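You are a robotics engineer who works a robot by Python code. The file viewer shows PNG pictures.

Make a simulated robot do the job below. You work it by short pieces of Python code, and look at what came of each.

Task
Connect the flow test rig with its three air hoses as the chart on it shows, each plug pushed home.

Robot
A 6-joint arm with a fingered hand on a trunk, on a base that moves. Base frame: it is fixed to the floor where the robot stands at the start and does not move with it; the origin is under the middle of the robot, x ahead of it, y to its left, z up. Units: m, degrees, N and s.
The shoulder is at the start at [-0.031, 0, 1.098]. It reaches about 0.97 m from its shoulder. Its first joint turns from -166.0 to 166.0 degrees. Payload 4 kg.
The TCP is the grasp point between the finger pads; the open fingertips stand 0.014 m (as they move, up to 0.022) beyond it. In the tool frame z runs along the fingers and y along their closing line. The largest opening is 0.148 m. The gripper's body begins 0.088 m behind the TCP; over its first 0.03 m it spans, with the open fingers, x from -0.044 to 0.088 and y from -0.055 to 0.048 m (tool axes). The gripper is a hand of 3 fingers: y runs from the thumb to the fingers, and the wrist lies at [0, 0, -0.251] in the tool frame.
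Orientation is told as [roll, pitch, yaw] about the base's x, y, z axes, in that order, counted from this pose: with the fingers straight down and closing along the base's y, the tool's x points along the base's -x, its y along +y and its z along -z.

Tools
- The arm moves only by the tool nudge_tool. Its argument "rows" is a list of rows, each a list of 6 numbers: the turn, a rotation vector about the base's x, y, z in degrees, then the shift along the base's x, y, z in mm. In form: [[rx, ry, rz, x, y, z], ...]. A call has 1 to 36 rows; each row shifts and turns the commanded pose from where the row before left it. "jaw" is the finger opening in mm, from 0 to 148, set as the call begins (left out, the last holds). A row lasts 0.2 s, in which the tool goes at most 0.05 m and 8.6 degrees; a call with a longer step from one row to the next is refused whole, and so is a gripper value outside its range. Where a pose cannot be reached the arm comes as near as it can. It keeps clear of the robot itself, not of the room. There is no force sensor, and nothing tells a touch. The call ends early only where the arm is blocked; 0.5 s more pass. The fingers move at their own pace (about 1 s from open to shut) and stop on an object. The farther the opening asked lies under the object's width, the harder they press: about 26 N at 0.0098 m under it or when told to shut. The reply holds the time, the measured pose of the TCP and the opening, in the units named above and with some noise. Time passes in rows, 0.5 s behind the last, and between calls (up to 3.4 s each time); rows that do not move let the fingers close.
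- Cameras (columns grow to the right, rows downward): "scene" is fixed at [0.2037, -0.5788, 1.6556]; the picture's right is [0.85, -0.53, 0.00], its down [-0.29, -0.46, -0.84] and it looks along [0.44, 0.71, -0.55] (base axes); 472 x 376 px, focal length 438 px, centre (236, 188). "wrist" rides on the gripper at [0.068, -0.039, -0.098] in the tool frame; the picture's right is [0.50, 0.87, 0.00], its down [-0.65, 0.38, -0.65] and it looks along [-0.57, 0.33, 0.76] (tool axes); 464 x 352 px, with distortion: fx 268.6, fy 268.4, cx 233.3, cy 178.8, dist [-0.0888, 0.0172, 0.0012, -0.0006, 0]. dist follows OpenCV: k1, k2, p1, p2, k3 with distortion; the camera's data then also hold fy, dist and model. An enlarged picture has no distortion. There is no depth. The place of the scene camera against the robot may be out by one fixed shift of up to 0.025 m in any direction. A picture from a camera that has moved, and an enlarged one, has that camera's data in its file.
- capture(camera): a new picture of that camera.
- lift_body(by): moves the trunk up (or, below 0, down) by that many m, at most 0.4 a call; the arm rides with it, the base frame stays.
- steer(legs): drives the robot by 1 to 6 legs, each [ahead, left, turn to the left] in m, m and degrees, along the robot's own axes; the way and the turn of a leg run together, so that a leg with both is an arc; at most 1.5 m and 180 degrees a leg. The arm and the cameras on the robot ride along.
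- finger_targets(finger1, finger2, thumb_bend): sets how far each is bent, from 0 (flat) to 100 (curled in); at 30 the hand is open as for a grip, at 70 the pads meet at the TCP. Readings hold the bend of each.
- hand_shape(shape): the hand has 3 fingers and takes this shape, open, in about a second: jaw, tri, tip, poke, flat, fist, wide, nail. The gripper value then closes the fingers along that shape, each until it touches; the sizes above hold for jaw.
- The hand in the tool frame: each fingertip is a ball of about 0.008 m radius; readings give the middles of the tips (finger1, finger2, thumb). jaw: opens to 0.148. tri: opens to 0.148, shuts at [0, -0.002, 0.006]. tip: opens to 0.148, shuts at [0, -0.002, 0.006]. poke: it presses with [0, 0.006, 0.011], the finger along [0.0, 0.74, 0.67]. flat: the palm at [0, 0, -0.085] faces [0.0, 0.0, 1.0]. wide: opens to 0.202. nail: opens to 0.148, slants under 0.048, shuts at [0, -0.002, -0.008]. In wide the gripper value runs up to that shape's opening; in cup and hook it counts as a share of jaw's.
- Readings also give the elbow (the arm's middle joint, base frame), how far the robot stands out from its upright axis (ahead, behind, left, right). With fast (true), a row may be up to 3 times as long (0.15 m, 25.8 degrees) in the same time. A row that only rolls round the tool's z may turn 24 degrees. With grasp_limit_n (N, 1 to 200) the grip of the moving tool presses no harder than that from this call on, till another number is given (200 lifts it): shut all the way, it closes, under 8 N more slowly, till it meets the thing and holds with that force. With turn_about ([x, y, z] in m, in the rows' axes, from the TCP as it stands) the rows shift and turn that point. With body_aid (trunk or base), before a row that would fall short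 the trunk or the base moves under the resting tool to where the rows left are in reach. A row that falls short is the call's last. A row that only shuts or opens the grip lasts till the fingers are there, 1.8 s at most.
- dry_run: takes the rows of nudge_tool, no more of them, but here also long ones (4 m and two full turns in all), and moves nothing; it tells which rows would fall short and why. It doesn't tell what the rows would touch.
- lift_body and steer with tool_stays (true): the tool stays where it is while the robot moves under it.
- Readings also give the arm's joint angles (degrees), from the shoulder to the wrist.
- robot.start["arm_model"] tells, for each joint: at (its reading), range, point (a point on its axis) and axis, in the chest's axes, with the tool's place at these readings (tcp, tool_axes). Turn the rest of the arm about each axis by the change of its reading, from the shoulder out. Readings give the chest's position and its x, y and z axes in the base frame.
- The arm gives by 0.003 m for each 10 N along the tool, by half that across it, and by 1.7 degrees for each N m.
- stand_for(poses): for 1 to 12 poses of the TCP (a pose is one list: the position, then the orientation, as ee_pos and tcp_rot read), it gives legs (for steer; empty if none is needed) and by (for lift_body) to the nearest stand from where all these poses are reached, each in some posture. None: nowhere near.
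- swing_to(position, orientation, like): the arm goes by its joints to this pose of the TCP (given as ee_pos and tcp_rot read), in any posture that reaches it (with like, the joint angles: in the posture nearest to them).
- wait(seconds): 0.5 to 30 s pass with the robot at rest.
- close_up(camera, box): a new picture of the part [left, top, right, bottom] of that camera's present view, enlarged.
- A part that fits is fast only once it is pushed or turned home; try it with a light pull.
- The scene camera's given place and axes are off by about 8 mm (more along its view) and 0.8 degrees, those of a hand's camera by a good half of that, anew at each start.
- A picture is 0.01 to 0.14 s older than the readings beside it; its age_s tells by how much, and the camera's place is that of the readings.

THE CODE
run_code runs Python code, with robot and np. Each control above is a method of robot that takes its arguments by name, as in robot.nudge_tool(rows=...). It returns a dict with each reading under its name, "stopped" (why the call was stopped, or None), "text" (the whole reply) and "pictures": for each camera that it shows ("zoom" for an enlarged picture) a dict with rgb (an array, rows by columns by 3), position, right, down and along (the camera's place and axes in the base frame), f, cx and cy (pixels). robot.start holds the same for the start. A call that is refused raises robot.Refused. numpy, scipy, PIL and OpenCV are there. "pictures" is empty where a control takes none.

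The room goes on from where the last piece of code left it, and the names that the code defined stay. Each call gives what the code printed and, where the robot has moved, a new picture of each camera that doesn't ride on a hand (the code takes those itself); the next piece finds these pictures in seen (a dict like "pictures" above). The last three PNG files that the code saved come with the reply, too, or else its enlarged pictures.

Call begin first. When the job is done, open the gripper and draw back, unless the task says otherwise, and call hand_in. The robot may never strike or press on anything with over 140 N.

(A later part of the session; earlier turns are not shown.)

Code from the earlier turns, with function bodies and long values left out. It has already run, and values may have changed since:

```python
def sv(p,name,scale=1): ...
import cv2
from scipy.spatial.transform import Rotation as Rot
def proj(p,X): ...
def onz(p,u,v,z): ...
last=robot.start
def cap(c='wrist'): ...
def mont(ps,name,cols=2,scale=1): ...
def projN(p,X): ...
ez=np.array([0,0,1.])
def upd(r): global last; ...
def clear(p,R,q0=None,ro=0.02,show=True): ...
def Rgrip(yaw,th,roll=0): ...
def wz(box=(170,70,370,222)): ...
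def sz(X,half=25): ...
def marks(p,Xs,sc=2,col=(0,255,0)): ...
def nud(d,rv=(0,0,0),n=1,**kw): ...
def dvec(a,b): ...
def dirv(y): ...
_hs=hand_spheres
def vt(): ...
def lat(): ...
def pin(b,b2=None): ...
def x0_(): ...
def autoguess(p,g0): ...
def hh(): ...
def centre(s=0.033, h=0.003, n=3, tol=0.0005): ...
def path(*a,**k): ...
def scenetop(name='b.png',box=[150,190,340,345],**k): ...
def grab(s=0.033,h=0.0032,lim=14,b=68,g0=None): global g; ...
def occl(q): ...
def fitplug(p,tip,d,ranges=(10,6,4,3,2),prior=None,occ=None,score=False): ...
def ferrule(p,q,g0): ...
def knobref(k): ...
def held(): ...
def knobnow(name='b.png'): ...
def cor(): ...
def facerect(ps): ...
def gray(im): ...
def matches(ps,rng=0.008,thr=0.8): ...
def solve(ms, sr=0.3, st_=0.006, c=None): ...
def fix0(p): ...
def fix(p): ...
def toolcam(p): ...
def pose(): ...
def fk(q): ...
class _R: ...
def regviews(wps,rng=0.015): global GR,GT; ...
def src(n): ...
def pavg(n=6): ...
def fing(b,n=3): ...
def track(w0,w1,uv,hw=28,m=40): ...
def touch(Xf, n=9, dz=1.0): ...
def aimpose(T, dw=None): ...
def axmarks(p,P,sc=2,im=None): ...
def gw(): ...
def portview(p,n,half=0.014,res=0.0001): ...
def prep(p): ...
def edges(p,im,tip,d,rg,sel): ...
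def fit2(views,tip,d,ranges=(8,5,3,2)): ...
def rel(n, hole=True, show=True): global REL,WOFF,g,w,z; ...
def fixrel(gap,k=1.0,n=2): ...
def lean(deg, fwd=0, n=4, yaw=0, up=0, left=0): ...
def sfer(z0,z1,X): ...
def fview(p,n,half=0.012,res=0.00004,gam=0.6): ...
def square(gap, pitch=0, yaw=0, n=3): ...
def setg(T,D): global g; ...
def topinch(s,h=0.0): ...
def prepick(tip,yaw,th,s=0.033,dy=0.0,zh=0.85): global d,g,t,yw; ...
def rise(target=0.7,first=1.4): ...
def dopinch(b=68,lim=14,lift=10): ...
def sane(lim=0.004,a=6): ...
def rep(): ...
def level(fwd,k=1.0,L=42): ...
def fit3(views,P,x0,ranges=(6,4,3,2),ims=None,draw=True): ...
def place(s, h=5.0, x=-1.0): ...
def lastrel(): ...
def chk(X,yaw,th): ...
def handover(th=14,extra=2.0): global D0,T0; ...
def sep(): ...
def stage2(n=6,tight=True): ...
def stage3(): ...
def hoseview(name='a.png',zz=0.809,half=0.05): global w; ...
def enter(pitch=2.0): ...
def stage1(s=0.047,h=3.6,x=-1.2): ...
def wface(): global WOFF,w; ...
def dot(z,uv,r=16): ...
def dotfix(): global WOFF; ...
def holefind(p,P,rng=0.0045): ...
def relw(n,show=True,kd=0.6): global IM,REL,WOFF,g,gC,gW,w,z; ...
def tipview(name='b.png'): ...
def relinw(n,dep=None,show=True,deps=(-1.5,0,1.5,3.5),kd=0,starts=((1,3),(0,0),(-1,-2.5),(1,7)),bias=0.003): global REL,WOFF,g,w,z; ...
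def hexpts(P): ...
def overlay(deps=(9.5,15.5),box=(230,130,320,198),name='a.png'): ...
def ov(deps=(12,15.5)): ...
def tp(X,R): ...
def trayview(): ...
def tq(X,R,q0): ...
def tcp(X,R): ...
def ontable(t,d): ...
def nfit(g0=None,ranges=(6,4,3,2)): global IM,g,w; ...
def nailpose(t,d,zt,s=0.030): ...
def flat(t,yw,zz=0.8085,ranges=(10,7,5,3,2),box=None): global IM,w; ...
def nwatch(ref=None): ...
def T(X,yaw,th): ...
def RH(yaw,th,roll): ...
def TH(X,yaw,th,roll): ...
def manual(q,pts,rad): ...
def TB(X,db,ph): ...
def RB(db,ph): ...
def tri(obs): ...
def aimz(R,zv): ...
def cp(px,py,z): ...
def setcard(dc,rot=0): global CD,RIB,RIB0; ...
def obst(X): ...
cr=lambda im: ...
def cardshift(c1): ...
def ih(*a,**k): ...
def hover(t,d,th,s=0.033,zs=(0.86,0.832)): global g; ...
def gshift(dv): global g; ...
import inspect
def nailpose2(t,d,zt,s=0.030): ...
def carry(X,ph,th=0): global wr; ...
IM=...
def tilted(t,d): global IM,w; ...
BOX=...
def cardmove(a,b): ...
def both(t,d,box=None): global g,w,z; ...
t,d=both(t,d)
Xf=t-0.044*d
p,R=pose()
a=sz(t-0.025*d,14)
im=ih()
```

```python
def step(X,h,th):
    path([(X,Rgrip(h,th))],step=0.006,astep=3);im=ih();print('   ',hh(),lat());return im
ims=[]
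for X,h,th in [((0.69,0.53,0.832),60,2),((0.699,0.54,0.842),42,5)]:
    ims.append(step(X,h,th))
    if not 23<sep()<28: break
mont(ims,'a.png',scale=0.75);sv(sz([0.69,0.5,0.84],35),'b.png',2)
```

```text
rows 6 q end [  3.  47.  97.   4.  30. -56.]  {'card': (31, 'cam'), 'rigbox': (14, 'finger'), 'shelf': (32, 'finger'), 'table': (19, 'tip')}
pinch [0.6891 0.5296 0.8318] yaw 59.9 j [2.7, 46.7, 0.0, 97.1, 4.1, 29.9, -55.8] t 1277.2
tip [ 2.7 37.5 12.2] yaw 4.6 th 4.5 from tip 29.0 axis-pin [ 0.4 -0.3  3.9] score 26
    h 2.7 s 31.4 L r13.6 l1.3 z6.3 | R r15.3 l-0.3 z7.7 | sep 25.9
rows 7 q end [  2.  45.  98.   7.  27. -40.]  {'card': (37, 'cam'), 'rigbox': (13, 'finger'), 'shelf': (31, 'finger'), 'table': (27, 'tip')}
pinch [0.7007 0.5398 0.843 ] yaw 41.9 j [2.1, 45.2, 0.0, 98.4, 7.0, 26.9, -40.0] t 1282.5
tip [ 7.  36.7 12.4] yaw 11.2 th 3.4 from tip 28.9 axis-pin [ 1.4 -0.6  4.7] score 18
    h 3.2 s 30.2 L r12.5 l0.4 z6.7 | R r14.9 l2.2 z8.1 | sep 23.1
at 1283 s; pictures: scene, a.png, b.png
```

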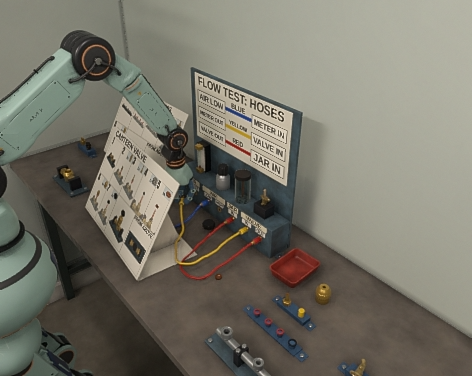

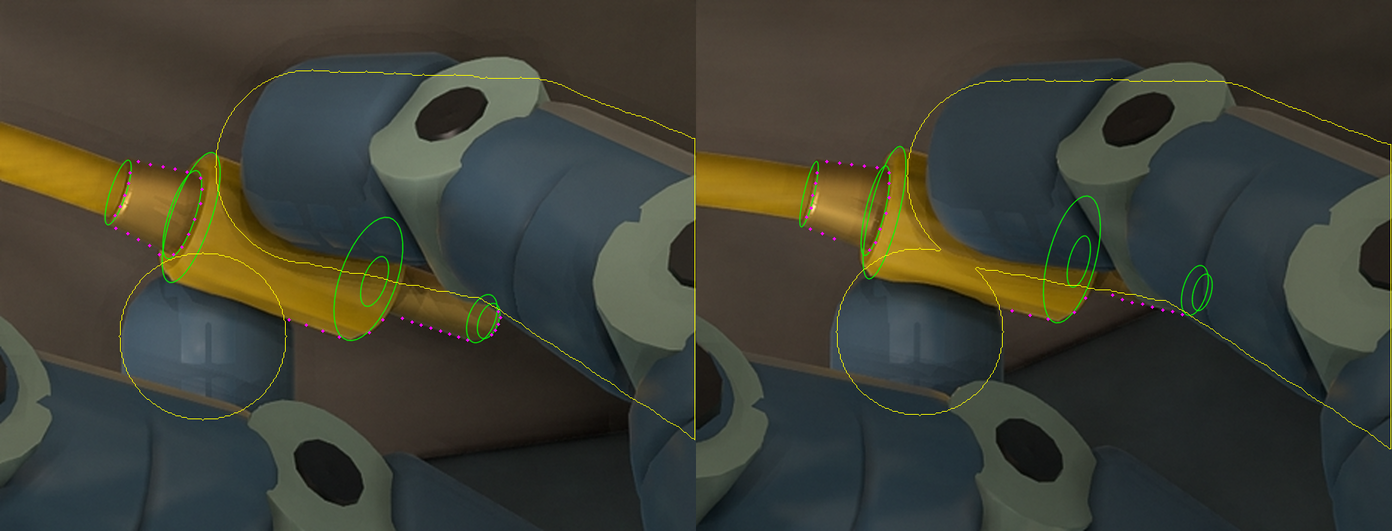

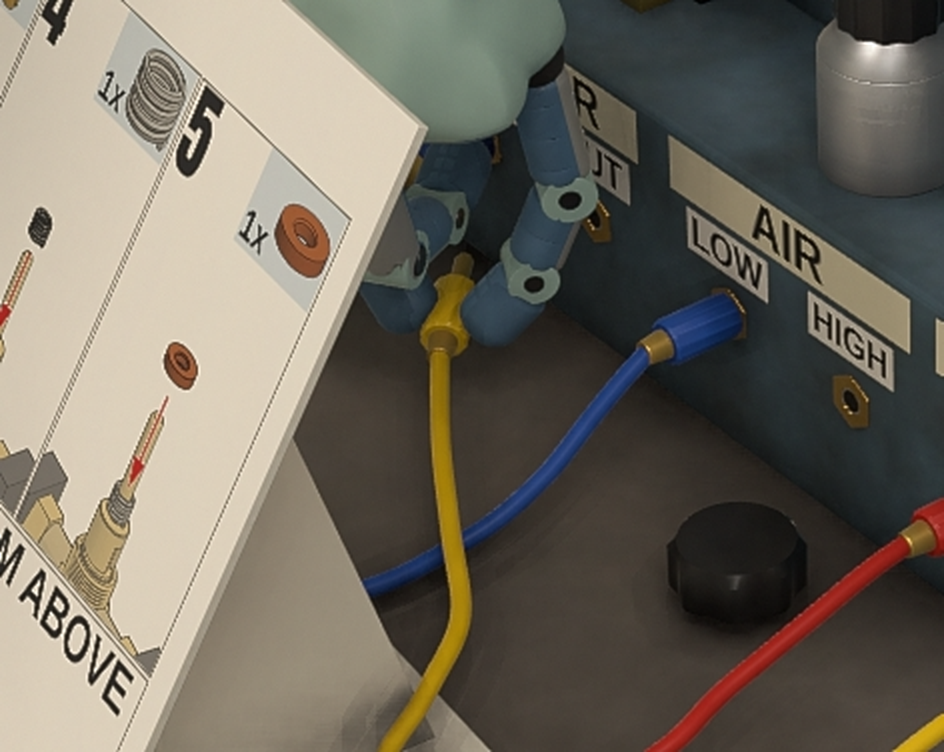

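```python
def tl():
    a,b,c=vt()*1000;return 'line %.1f'%np.degrees(np.arctan2(b[1]-a[1],a[0]-b[0]))
ims=[]
for k in range(2):
    upd(robot.wait(seconds=0.5));ims.append(ih());print('   ',hh(),lat(),tl(),last['bend'],last['time'])
mont(ims,'a.png',scale=0.75)
```

```text
tip [ 7.2 36.7 12. ] yaw 11.7 th 2.8 from tip 28.9 axis-pin [ 1.4 -0.5  4.6] score 19
    h 3.2 s 30.2 L r12.5 l0.4 z6.7 | R r14.9 l2.2 z8.1 | sep 23.1 line 8.7 [68.0, 66.0, 100.0] 1283.0
tip [ 7.2 36.6 12.1] yaw 11.3 th 3.3 from tip 28.8 axis-pin [ 1.5 -0.6  4.4] score 20
    h 3.0 s 30.1 L r12.5 l0.4 z6.7 | R r14.9 l2.2 z8.1 | sep 23.1 line 8.7 [68.0, 66.0, 100.0] 1283.5
at 1284 s; pictures: scene, a.png
```

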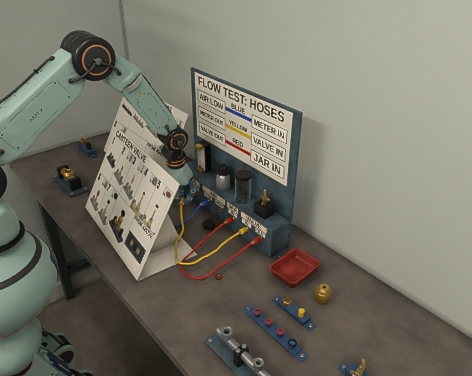

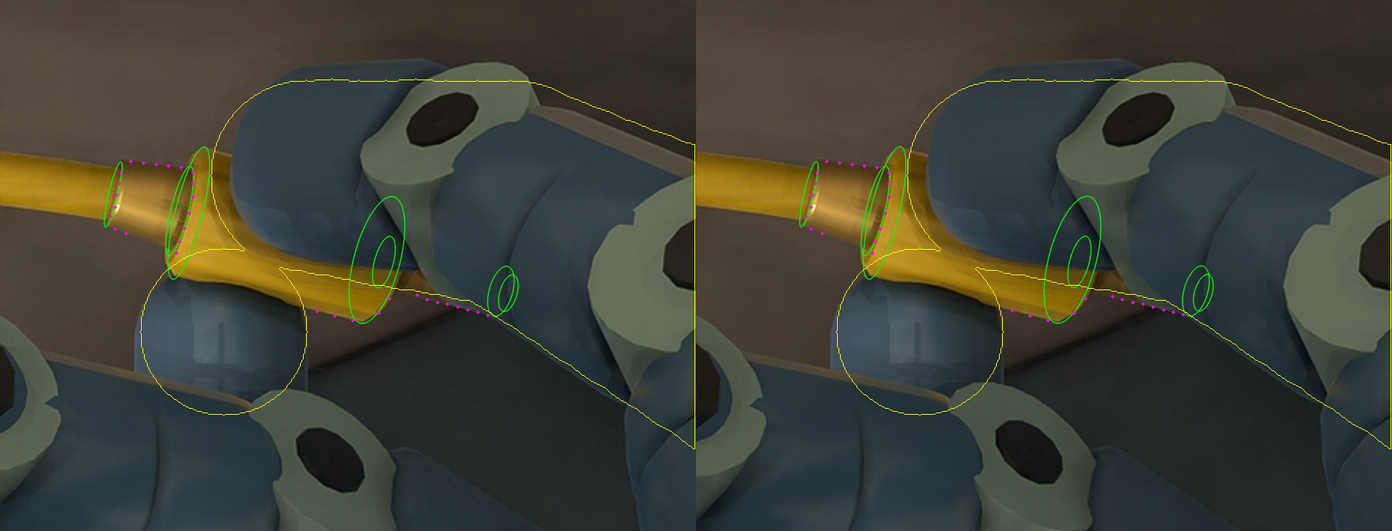

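```python
ims=[step((0.705,0.538,0.843),30,4)];print(tl())
mont(ims,'a.png',cols=1,scale=1);sv(sz([0.69,0.5,0.84],35),'b.png',2)
```

```text
rows 5 q end [  2.  46.  97.   4.  29. -24.]  {'rigbox': (12, 'finger'), 'shelf': (30, 'finger'), 'table': (36, 'tip')}
pinch [0.7052 0.54   0.8427] yaw 29.8 j [1.2, 45.8, 0.0, 96.6, 2.5, 29.0, -22.9] t 1285.0
tip [ 6.4 37.3 13.7] yaw 13.6 th 1.9 from tip 29.2 axis-pin [-0.4 -0.1  6.8] score 17
    h 5.8 s 31.1 L r12.0 l1.4 z5.7 | R r14.9 l2.2 z8.1 | sep 23.5
line 11.4
at 1285 s; pictures: scene, a.png, b.png
```

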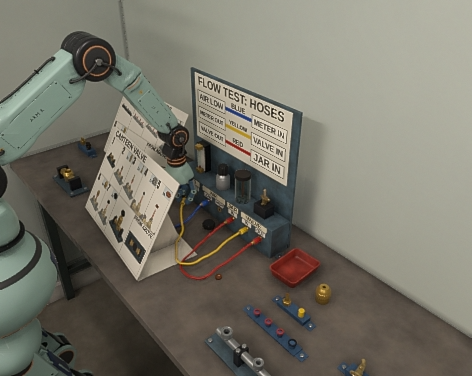

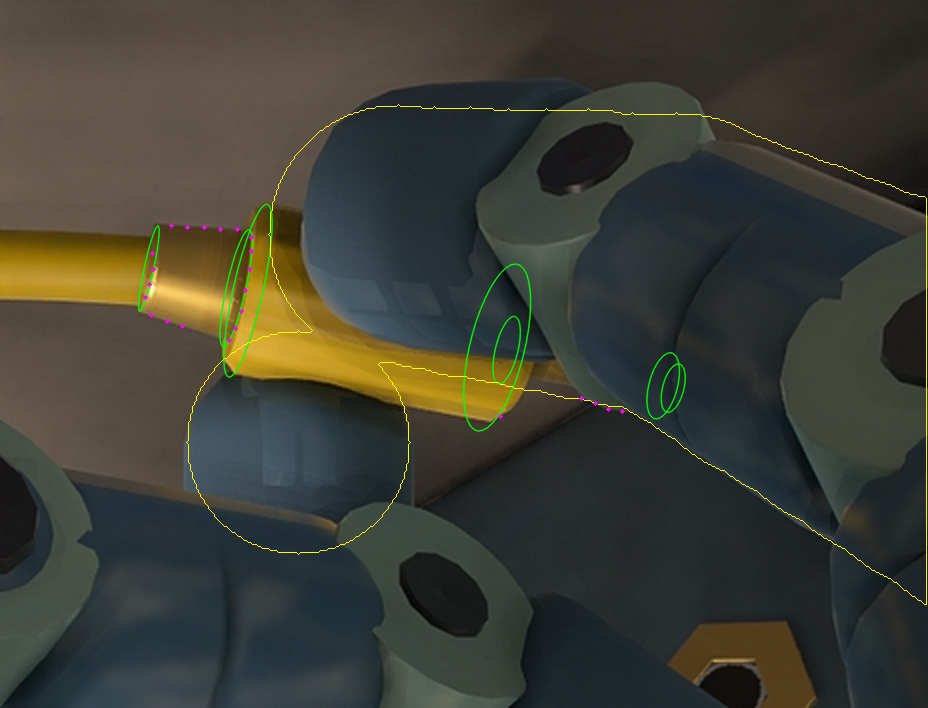

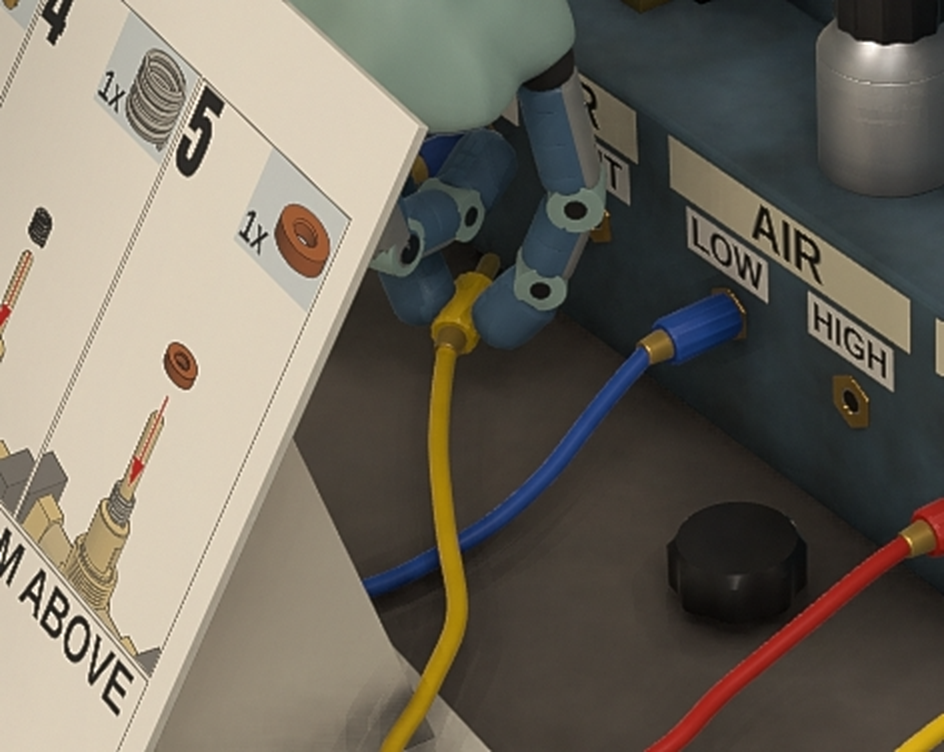

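```python
ims=[step((0.70,0.532,0.828),30,2)];print(tl())
pin(67,68);ims.append(ih());print('   ',hh(),tl())
pin(67,69.5);ims.append(ih());print('   ',hh(),tl())
mont(ims,'a.png',cols=3,scale=0.6);sv(sz([0.69,0.52,0.83],22),'b.png',2)
```

```text
rows 3 q end [  2.  48.  96.   2.  29. -23.]  {'rigbox': (16, 'finger'), 'shelf': (34, 'finger'), 'table': (21, 'tip')}
pinch [0.7004 0.5302 0.8284] yaw 29.9 j [1.9, 47.4, 0.0, 96.6, 1.9, 28.5, -23.1] t 1285.9
tip [ 9.2 36.9 12.6] yaw 16.9 th 0.7 from tip 29.5 axis-pin [ 0.6 -0.3  6.2] score 16
    h 5.3 s 31.4 L r12.0 l1.4 z5.7 | R r14.9 l2.2 z8.1 | sep 23.5
line 11.4
pin 67 68 [67.0, 69.0, 100.0] L r13.8 l0.8 z4.6 | R r10.3 l-1.0 z4.9 | sep 21.9 1287.1
tip [ 0.8 23.1 28.2] yaw -1.9 th 41.0 from tip 25.2 axis-pin [ 1.5 -4.9  5.7] score 6
    h 4.5 s 28.8 line -5.0
pin 67 69.5 [67.0, 69.0, 100.0] L r14.3 l-0.1 z5.9 | R r10.2 l0.0 z7.2 | sep 21.2 1288.3
tip [-16.3  17.4  36.8] yaw -30.5 th 46.8 from tip 33.0 axis-pin [ -4.8 -11.1   6.7] score 5
    h 4.8 s 34.9 line -5.7
at 1288 s; pictures: scene, a.png, b.png
```

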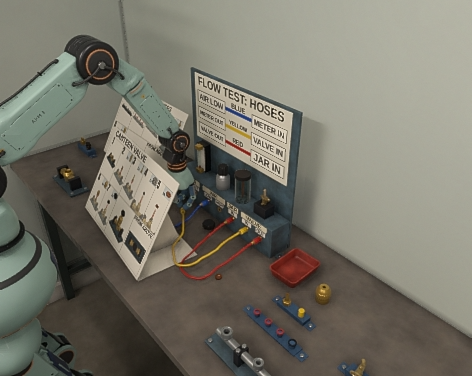

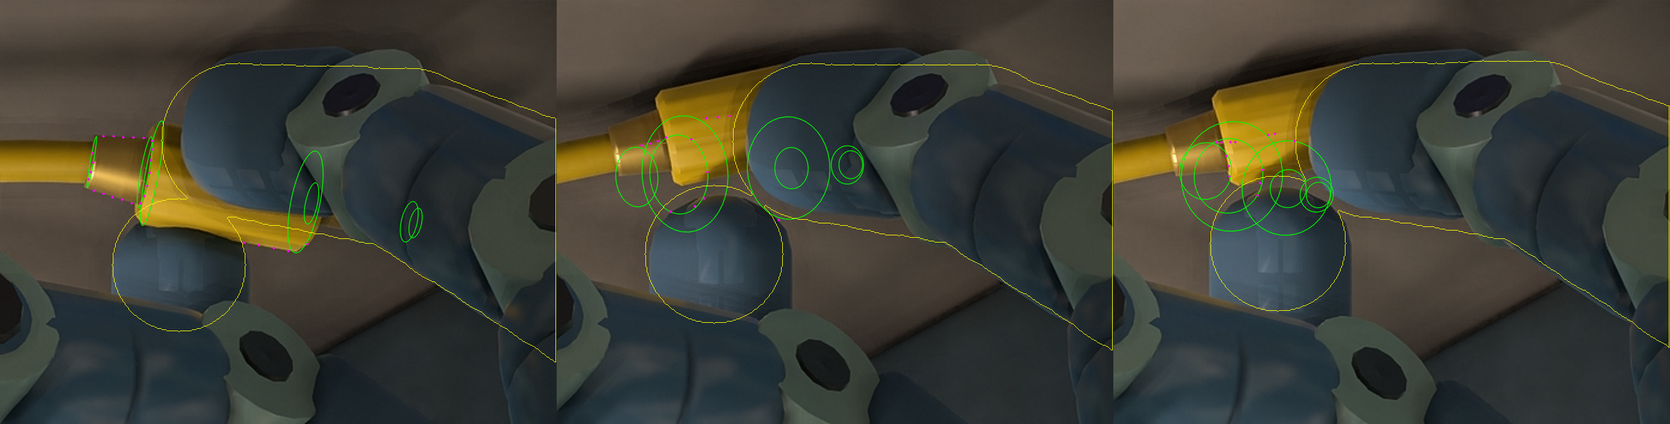

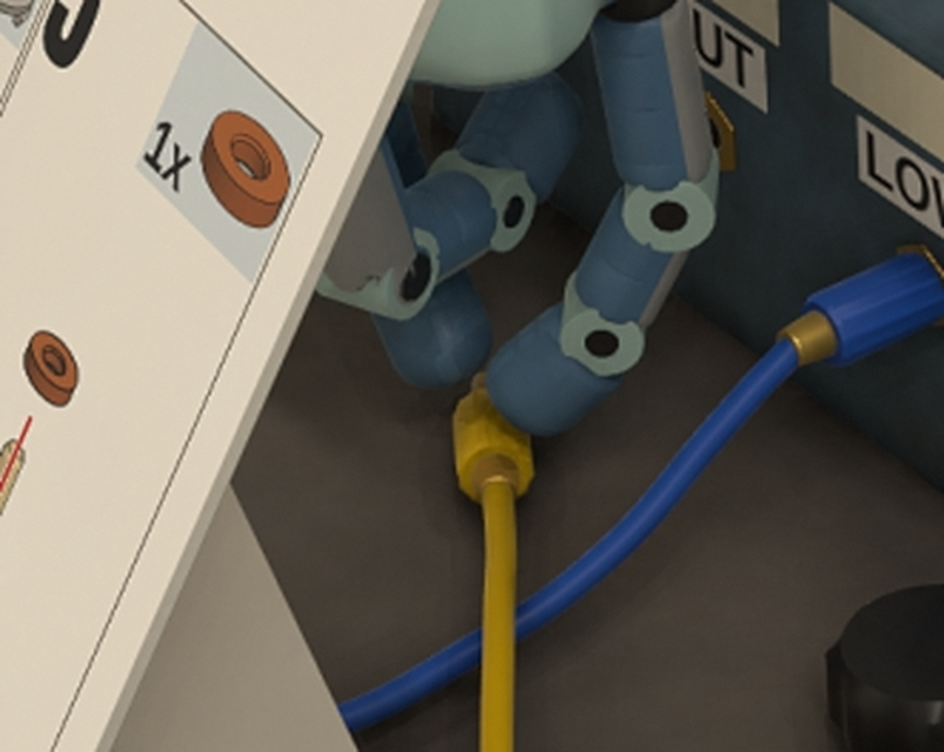

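```python
path([((0.695,0.53,0.875),Rgrip(35,0))],step=0.01);fing(63)
path([T([0.69,0.52,0.89],100,0),T([0.69,0.52,0.90],125,0)],step=0.02)
sv(cap(),'c.png',2);sv(sz([0.66,0.43,0.85],60),'b.png',2)
```

```text
rows 5 q end [  2.  43.  96.   0.  36. -27.]  {'card': (27, 'cam'), 'rigbox': (19, 'finger'), 'shelf': (37, 'finger'), 'table': (30, 'tip')}
pinch [0.6937 0.5298 0.8739] yaw 35.1 j [1.6, 42.6, 0.0, 96.0, 0.2, 36.5, -26.6] t 1289.7
pin 63 63 [63.0, 63.0, 100.0] L r21.3 l-0.1 z7.0 | R r20.5 l0.3 z5.9 | sep 36.0 1290.9
rows 16 q end [   2.   41.   96.    1.   38. -117.]  {'card': (17, 'cam'), 'rigbox': (18, 'finger'), 'shelf': (29, 'finger')}
pinch [0.6846 0.5279 0.8957] yaw -234.9 j [2.4, 40.9, 0.0, 95.1, 1.2, 39.5, -118.2] t 1294.6
at 1295 s; pictures: scene, c.png, b.png
```

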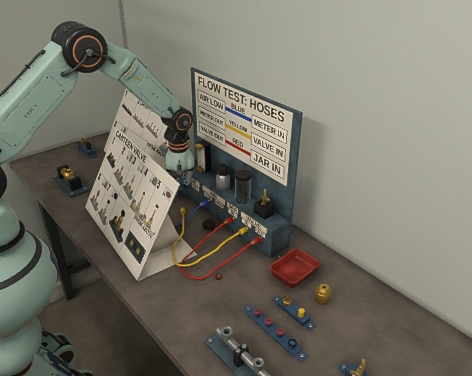

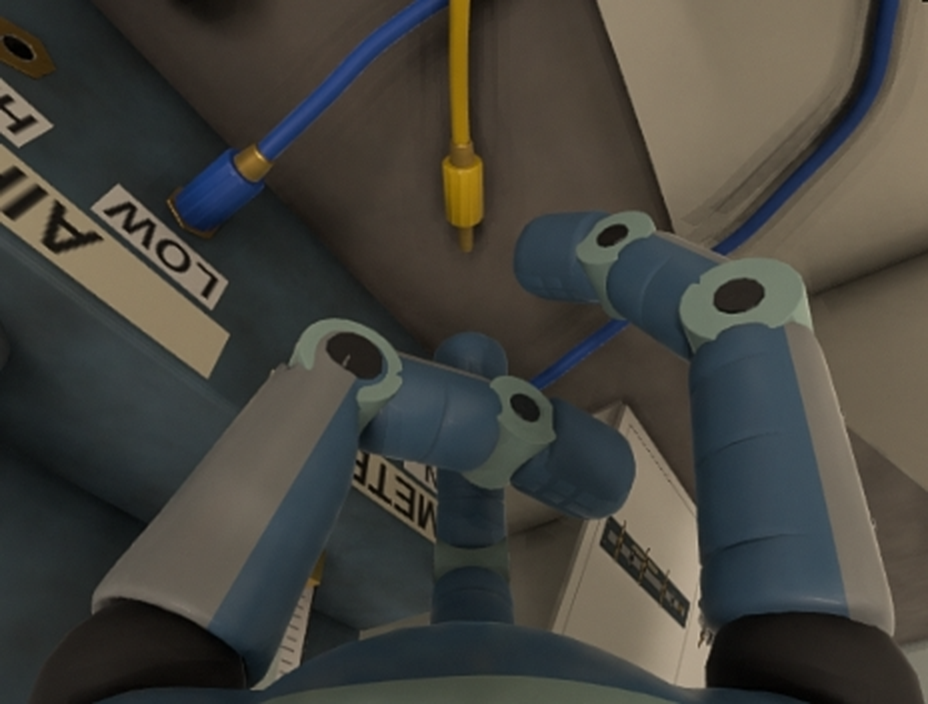

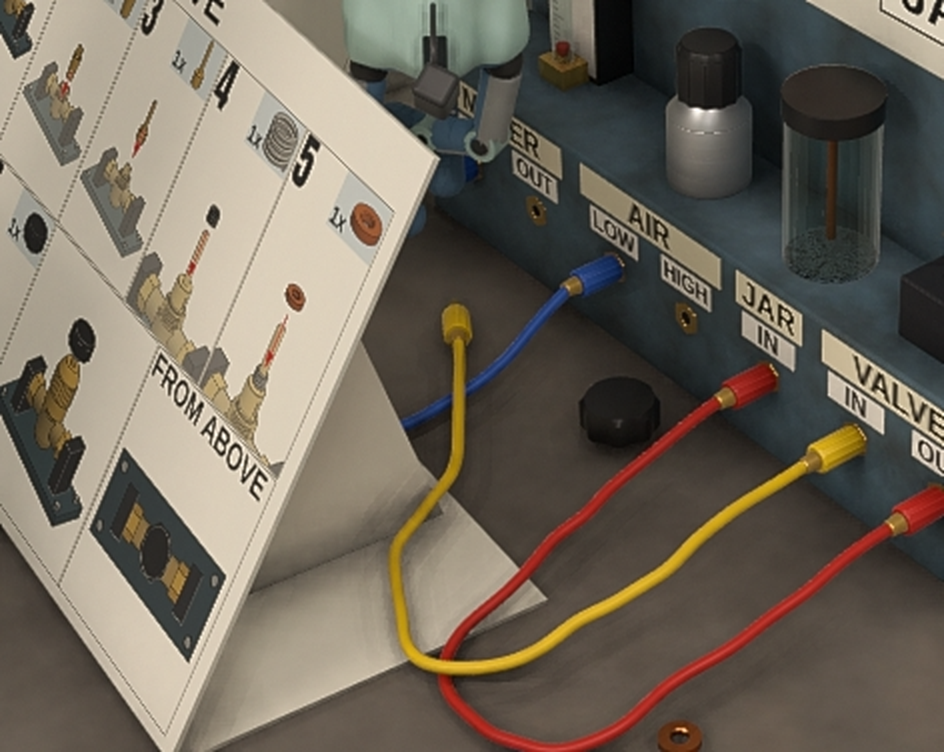

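```python
f_=fix(cap());tp0=onz(f_,466/2,248/2,0.804);fe=onz(f_,461/2,146/2,0.812);d0=(tp0-fe)/np.linalg.norm(tp0-fe)
t,d=tilted(tp0,d0);sv({'rgb':IM},'a.png')
for X,ph in [((0.69,0.57,0.89),65),((0.69,0.59,0.95),50),((0.695,0.60,1.0),30),((0.695,0.61,1.0),10),((0.695,0.62,0.96),10),((0.695,0.62,0.96),20),((0.69,0.61,0.92),10),((0.68,0.60,0.88),5),((0.675,0.56,0.84),0),((0.68,0.545,0.803),0)]:
    print(X,ph,end=' ');clear(np.array(X),Rgrip(ph+90,0))
path([T([0.70,0.51,1.0],125,0),T([0.70,0.50,1.11],125,0)],step=0.02)
upd(robot.hand_shape(shape='nail'));nud([0,0,0],jaw=38,n=3)
```

```text
tip [0.7077 0.5523 0.805 ] yaw 67.3 tilt -8.4 score 53 in hand [-7.8  1.6 91.6] [0.692  0.5187 0.901 ]
(0.69, 0.57, 0.89) 65 q [  -3.   43.   94.   -0.   38. -142.] ok {'rigbox': (36, 'thumb'), 'shelf': (36, 'palm')}
(0.69, 0.59, 0.95) 50 q [  -5.   37.   92.   -0.   45. -124.] ok {'card': (56, 'palm'), 'rigbox': (58, 'tip'), 'shelf': (46, 'thumb')}
(0.695, 0.6, 1.0) 30 q [  -6.   34.   89.   -1.   52. -103.] ok {'card': (48, 'finger'), 'shelf': (45, 'finger')}
(0.695, 0.61, 1.0) 10 q [ -7.  34.  88.  -1.  53. -82.] ok {'card': (34, 'cam'), 'shelf': (35, 'finger')}
(0.695, 0.62, 0.96) 10 q [ -8.  38.  89.  -1.  48. -81.] ok {'card': (14, 'cam'), 'card2': (45, 'finger'), 'rigbox': (51, 'tip'), 'shelf': (40, 'finger')}
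(0.695, 0.62, 0.96) 20 q [ -8.  38.  89.  -1.  48. -91.] ok {'card': (24, 'cam'), 'card2': (45, 'finger'), 'rigbox': (52, 'tip'), 'shelf': (48, 'finger')}
(0.69, 0.61, 0.92) 10 q [ -7.  41.  91.  -1.  43. -82.] ok {'card': (20, 'cam'), 'rib': (53, 'finger'), 'card2': (42, 'finger'), 'rigbox': (24, 'finger'), 'shelf': (34, 'palm')}
(0.68, 0.6, 0.88) 5 q [ -6.  44.  94.  -1.  37. -78.] ok {'card': (27, 'cam'), 'rib': (39, 'finger'), 'card2': (47, 'finger'), 'rigbox': (16, 'finger'), 'shelf': (36, 'finger')}
(0.675, 0.56, 0.84) 0 q [ -2.  47.  96.  -0.  32. -77.] ok {'card': (38, 'cam'), 'rib': (56, 'finger'), 'rigbox': (21, 'finger'), 'shelf': (39, 'finger'), 'table': (26, 'tip')}
(0.68, 0.545, 0.803) 0 q [ -1.  52.  95.   0.  29. -79.] ok {'card': (26, 'fore'), 'rigbox': (18, 'finger'), 'shelf': (36, 'finger'), 'table': (-10, 'tip')}
rows 11 q end [   5.   24.   86.    1.   65. -120.]  {'card': (39, 'cam')}
pinch [0.6959 0.5081 1.1043] yaw -234.9 j [4.6, 24.5, 0.0, 85.0, 0.7, 65.4, -119.8] t 1297.2
at 1301 s; pictures: scene, a.png
```

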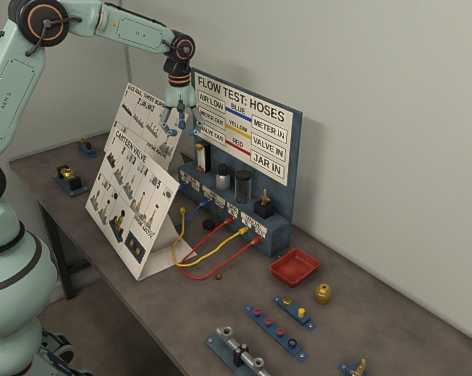

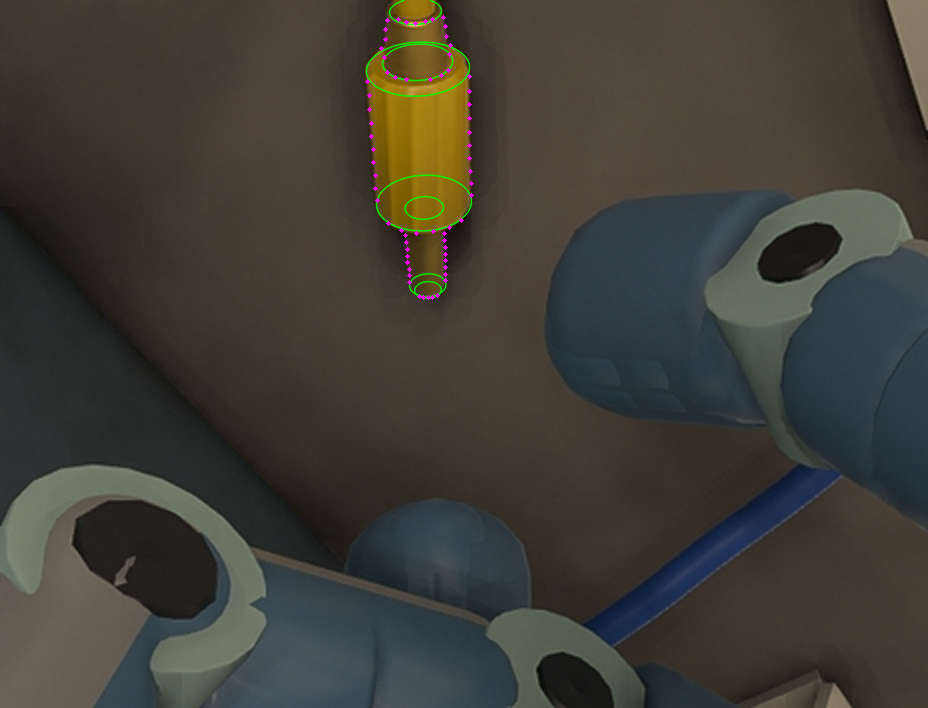

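```python
path([T([0.70,0.50,1.11],155,0)],step=0.02)
nud([0,0,0],jaw=30,n=3)
p,R=pose();z=sz(p+[0,0,0.03],32);im=marks(z,[],2)
for r_ in (0.02,0.04,0.06,0.07,0.08):
    X=np.array([p+R@[0,-r_,zz_] for zz_ in (0.0,-0.1)]);u,v=projN(z,X);cv2.line(im,(int(u[0]*2),int(v[0]*2)),(int(u[1]*2),int(v[1]*2)),(0,255,0),1)
for zz_ in (0,-0.02,-0.04,-0.06,-0.08):
    X=np.array([p+R@[0,-r_,zz_] for r_ in (0.0,0.08)]);u,v=projN(z,X);cv2.line(im,(int(u[0]*2),int(v[0]*2)),(int(u[1]*2),int(v[1]*2)),(255,0,0),1)
for tp_ in vt():
    u,v=proj(z,p+R@tp_);cv2.circle(im,(int(u*2),int(v*2)),4,(255,255,0),-1)
sv({'rgb':im},'a.png');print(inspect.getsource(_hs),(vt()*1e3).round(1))
```

```text
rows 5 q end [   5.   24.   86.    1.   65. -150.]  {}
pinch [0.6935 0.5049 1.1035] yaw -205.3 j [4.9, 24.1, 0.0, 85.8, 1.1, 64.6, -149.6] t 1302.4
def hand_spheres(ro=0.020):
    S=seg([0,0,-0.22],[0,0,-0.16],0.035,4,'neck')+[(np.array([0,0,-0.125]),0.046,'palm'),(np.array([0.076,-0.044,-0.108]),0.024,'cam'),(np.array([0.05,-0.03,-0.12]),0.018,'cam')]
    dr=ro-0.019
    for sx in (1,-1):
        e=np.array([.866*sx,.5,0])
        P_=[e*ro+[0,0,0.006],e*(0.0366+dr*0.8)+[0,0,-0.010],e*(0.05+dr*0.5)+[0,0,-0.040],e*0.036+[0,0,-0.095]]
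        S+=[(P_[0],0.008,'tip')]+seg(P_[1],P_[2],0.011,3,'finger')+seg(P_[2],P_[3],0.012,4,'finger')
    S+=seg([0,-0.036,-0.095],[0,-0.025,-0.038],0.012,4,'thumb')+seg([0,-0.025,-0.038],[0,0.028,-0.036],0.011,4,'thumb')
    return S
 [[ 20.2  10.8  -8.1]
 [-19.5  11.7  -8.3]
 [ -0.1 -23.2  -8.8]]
at 1304 s; pictures: scene, a.png
```

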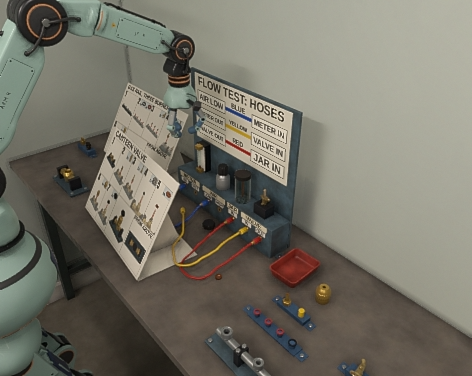

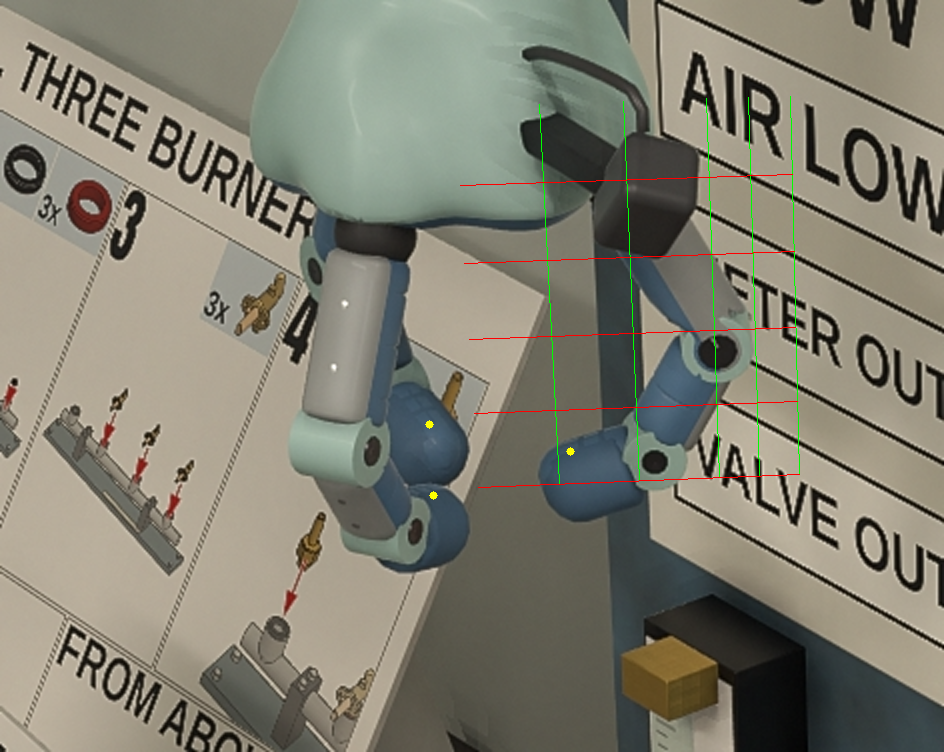

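```python
def nailpose3(t,d,zt,s=0.029,tilt=-5):
    yw=np.degrees(np.arctan2(d[1],d[0]));R=Rot.from_rotvec(-np.cross(ez,dirv(yw))*np.radians(tilt)).as_matrix()@Rgrip(yw+90,0)
    X=t-s*d-R@np.array([0,-0.004,-0.008]);X[2]=zt;return tcp(X,R),R
print(nailpose3(t,d,0.8)[1].round(2))
path([T([0.69,0.515,1.0],155,0),T([0.685,0.525,0.93],157,0),nailpose3(t-[0.004,0,0],d,0.875)],step=0.015)
t,d=tilted(t,d);sv(cap(),'b.png',2);sv(sz([0.72,0.51,0.87],30),'a.png',2)
```

```text
[[-0.38 -0.92 -0.03]
 [-0.92  0.39 -0.08]
 [ 0.09  0.   -1.  ]]
rows 17 q end [  -0.   45.   93.   -6.   40. -142.]  {'rigbox': (37, 'thumb'), 'shelf': (38, 'palm')}
pinch [0.6768 0.5283 0.8693] yaw -202.6 j [-0.3, 44.5, 0.0, 93.3, -6.4, 40.1, -141.8] t 1307.7
tip [0.7069 0.5529 0.8042] yaw 67.9 tilt -11.2 score 42 in hand [-10.4  -7.   63.1] [0.6877 0.524  0.8738]
at 1308 s; pictures: scene, b.png, a.png
```

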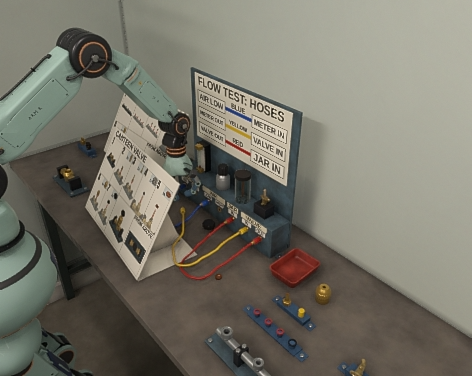

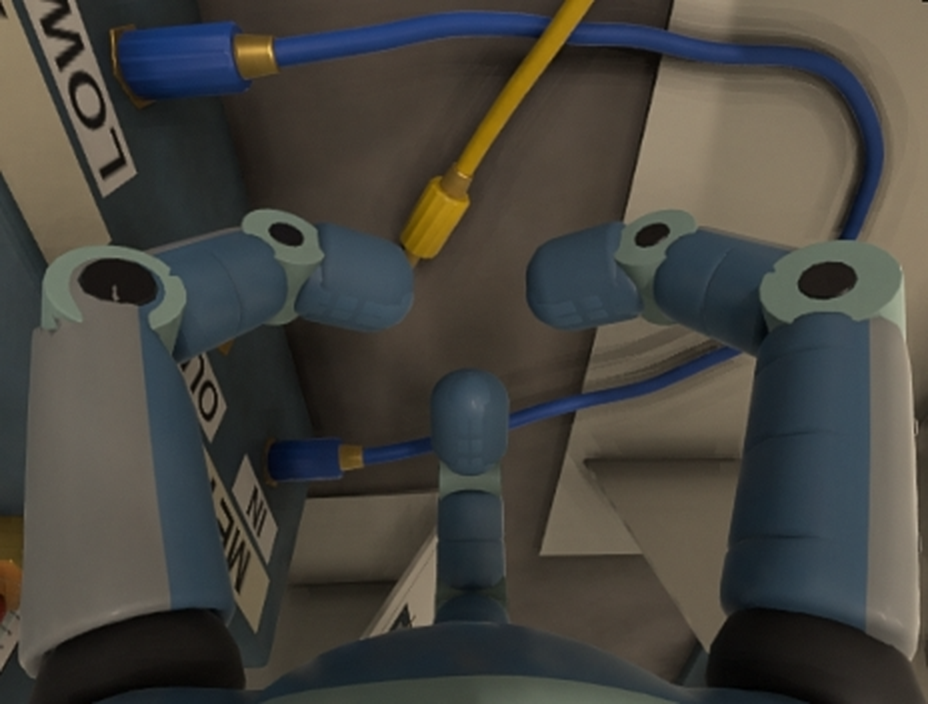

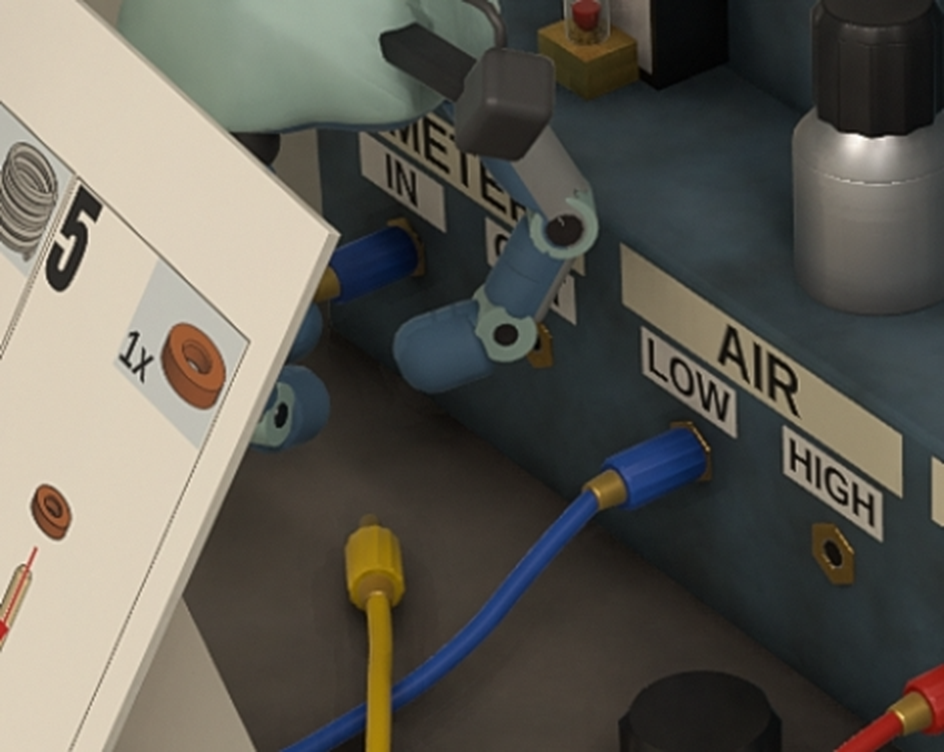

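```python
path([nailpose3(t-[0.002,0,0],d,0.835)],step=0.01);t,d=tilted(t,d)
path([nailpose3(t-[0.001,0,0],d,0.813)],step=0.006);t,d=tilted(t,d)
sv({'rgb':IM},'c.png');sv(cap(),'b.png',2);sv(sz([0.72,0.51,0.84],24),'a.png',2)
```

```text
rows 5 q end [  -1.   49.   91.   -7.   37. -141.]  {'rigbox': (27, 'thumb'), 'shelf': (36, 'palm'), 'table': (20, 'tip')}
pinch [0.6822 0.5301 0.8287] yaw -202.2 j [-0.2, 49.4, 0.0, 91.5, -6.4, 36.7, -142.3] t 1309.0
tip [0.7065 0.5537 0.8049] yaw 67.3 tilt -8.5 score 49 in hand [-3.5 -3.2 24.4] [0.6916 0.5261 0.834 ]
rows 4 q end [  -1.   52.   90.   -7.   35. -141.]  {'rigbox': (22, 'thumb'), 'shelf': (36, 'palm'), 'table': (-2, 'tip')}
pinch [0.6818 0.5325 0.8063] yaw -202.6 j [-0.7, 52.0, 0.0, 90.7, -7.8, 35.1, -139.9] t 1310.0
tip [0.7063 0.5545 0.8048] yaw 67.5 tilt -9.0 score 52 in hand [-0.5 -4.3  2.8] [0.6908 0.5286 0.8123]
at 1310 s; pictures: scene, c.png, b.png, a.png
```

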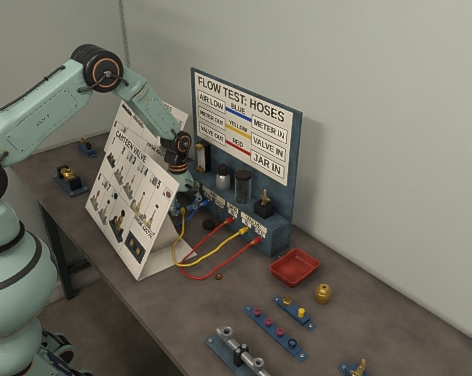

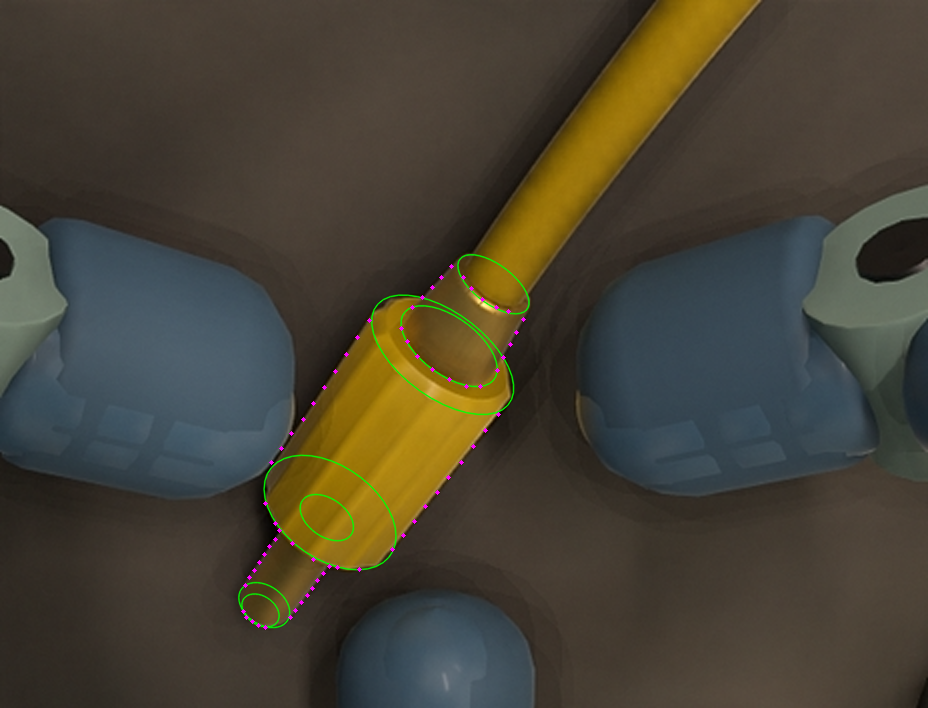

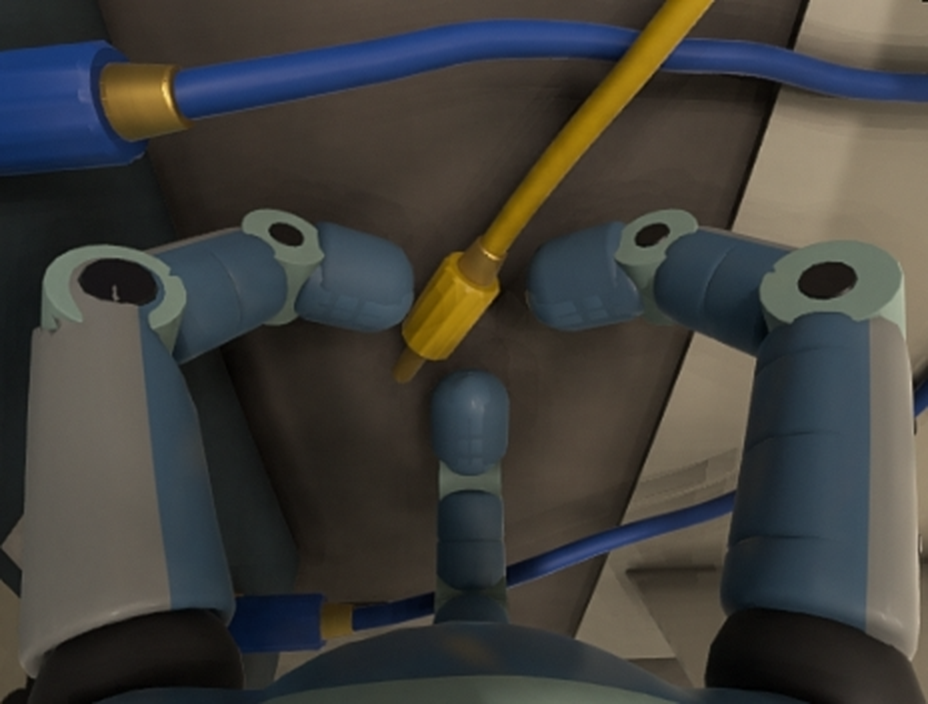

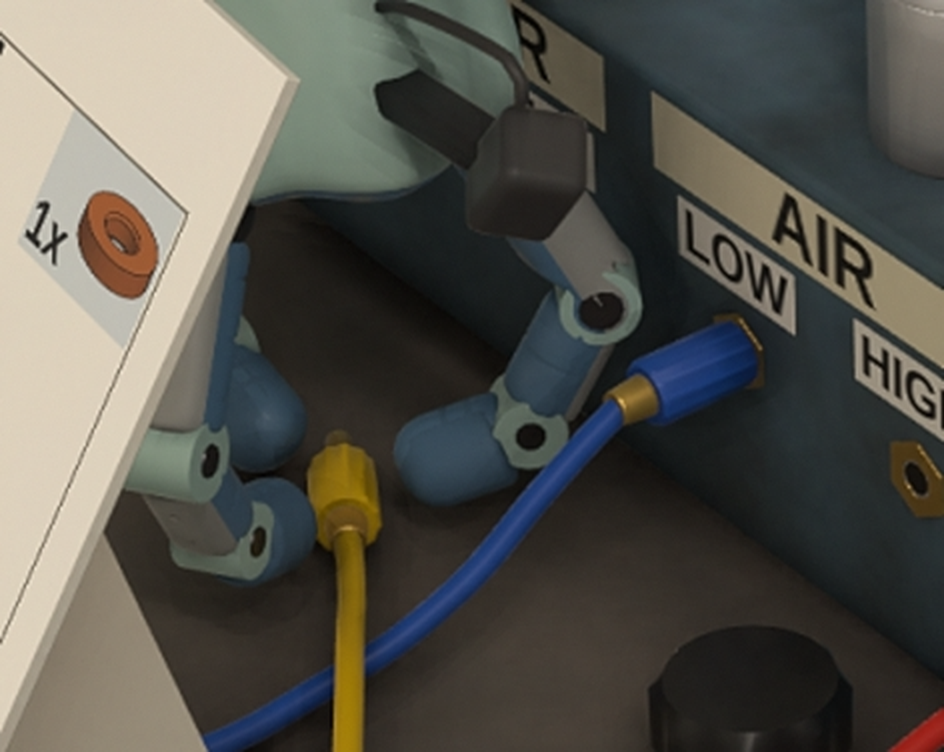

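```python
p,R=pose();nud(R@np.array([-1.5,-0.3,9.0]),n=4);t,d=tilted(t,d)
sv({'rgb':IM},'c.png');sv(sz([0.70,0.52,0.82],16),'a.png',2);print((vt()*1e3).round(1))
```

```text
tip [0.707  0.5529 0.804 ] yaw 67.1 tilt -8.5 score 55 in hand [-0.  -3.7 -4.3] [0.692  0.5266 0.8041]
[[ 20.2  10.8  -8.1]
 [-19.5  11.7  -8.3]
 [ -0.1 -23.2  -8.8]]
at 1311 s; pictures: scene, c.png, a.png
```

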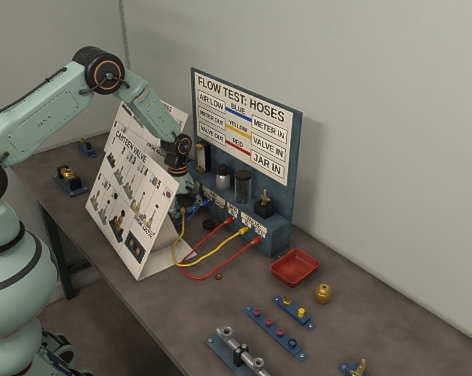

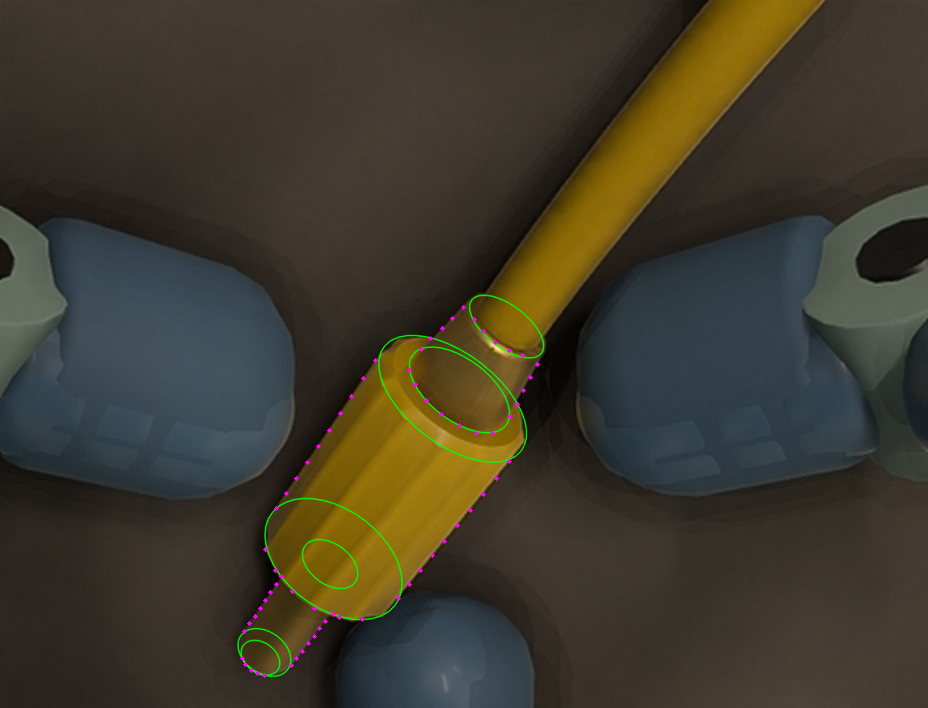

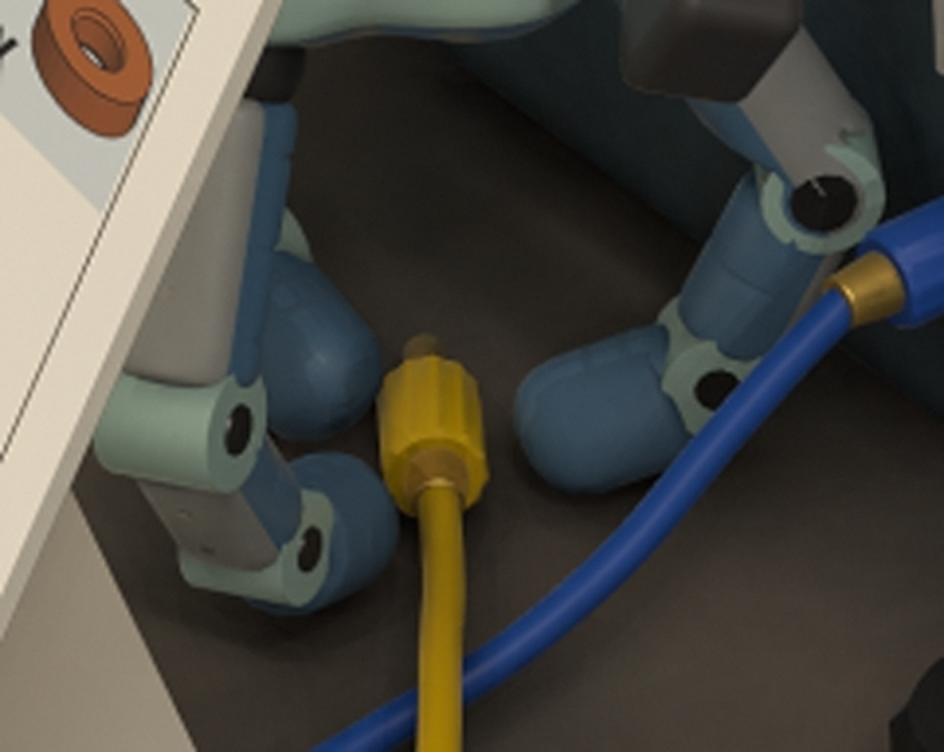

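```python
p,R=pose();nud(R@np.array([-0.8,0,0])+[0,0,-2.2]);t,d=tilted(t,d)
nud([0,0,0],jaw=0,grasp_limit_n=5,n=5)
wr=nwatch();w0=wr
nud([-3,0,16],n=2);wr=nwatch(wr)
carry([0.684,0.545,0.85],67)
mont([w0,wr],'a.png',scale=1.5);sv(sz([0.69,0.53,0.85],20),'b.png',2)
```

```text
tip [0.7068 0.553  0.8051] yaw 67.1 tilt -7.9 score 55 in hand [ 0.6 -3.3 -5.7] [0.6922 0.5269 0.8035]
t 1313.8  [[14.0, 8.9, -8.1], [-10.8, 7.2, -8.5], [-0.2, -17.9, -9.1]] 0.0168
t 1314.7  [-0. -0.](0.99) [-0.1 -0.1](0.96) [-0.  -0.2](0.92) [[14.0, 8.9, -8.1], [-10.8, 7.2, -8.5], [-0.2, -17.9, -9.1]] 0.0166
rows 4 q end [  -1.   46.   95.    0.   33. -146.]  {'rigbox': (29, 'thumb'), 'table': (11, 'tip')}
pinch [0.6742 0.5484 0.8442] yaw -203.0 j [-0.5, 46.0, 0.0, 95.4, 0.0, 33.7, -146.2] t 1315.9
t 1315.9  [-0.4 -2.2](0.87) [0.6 0.1](0.95) [1.4 0.4](0.69) [[12.1, 8.1, -9.5], [-10.8, 7.2, -8.5], [-0.2, -17.9, -9.1]] 0.0164
at 1316 s; pictures: scene, a.png, b.png
```

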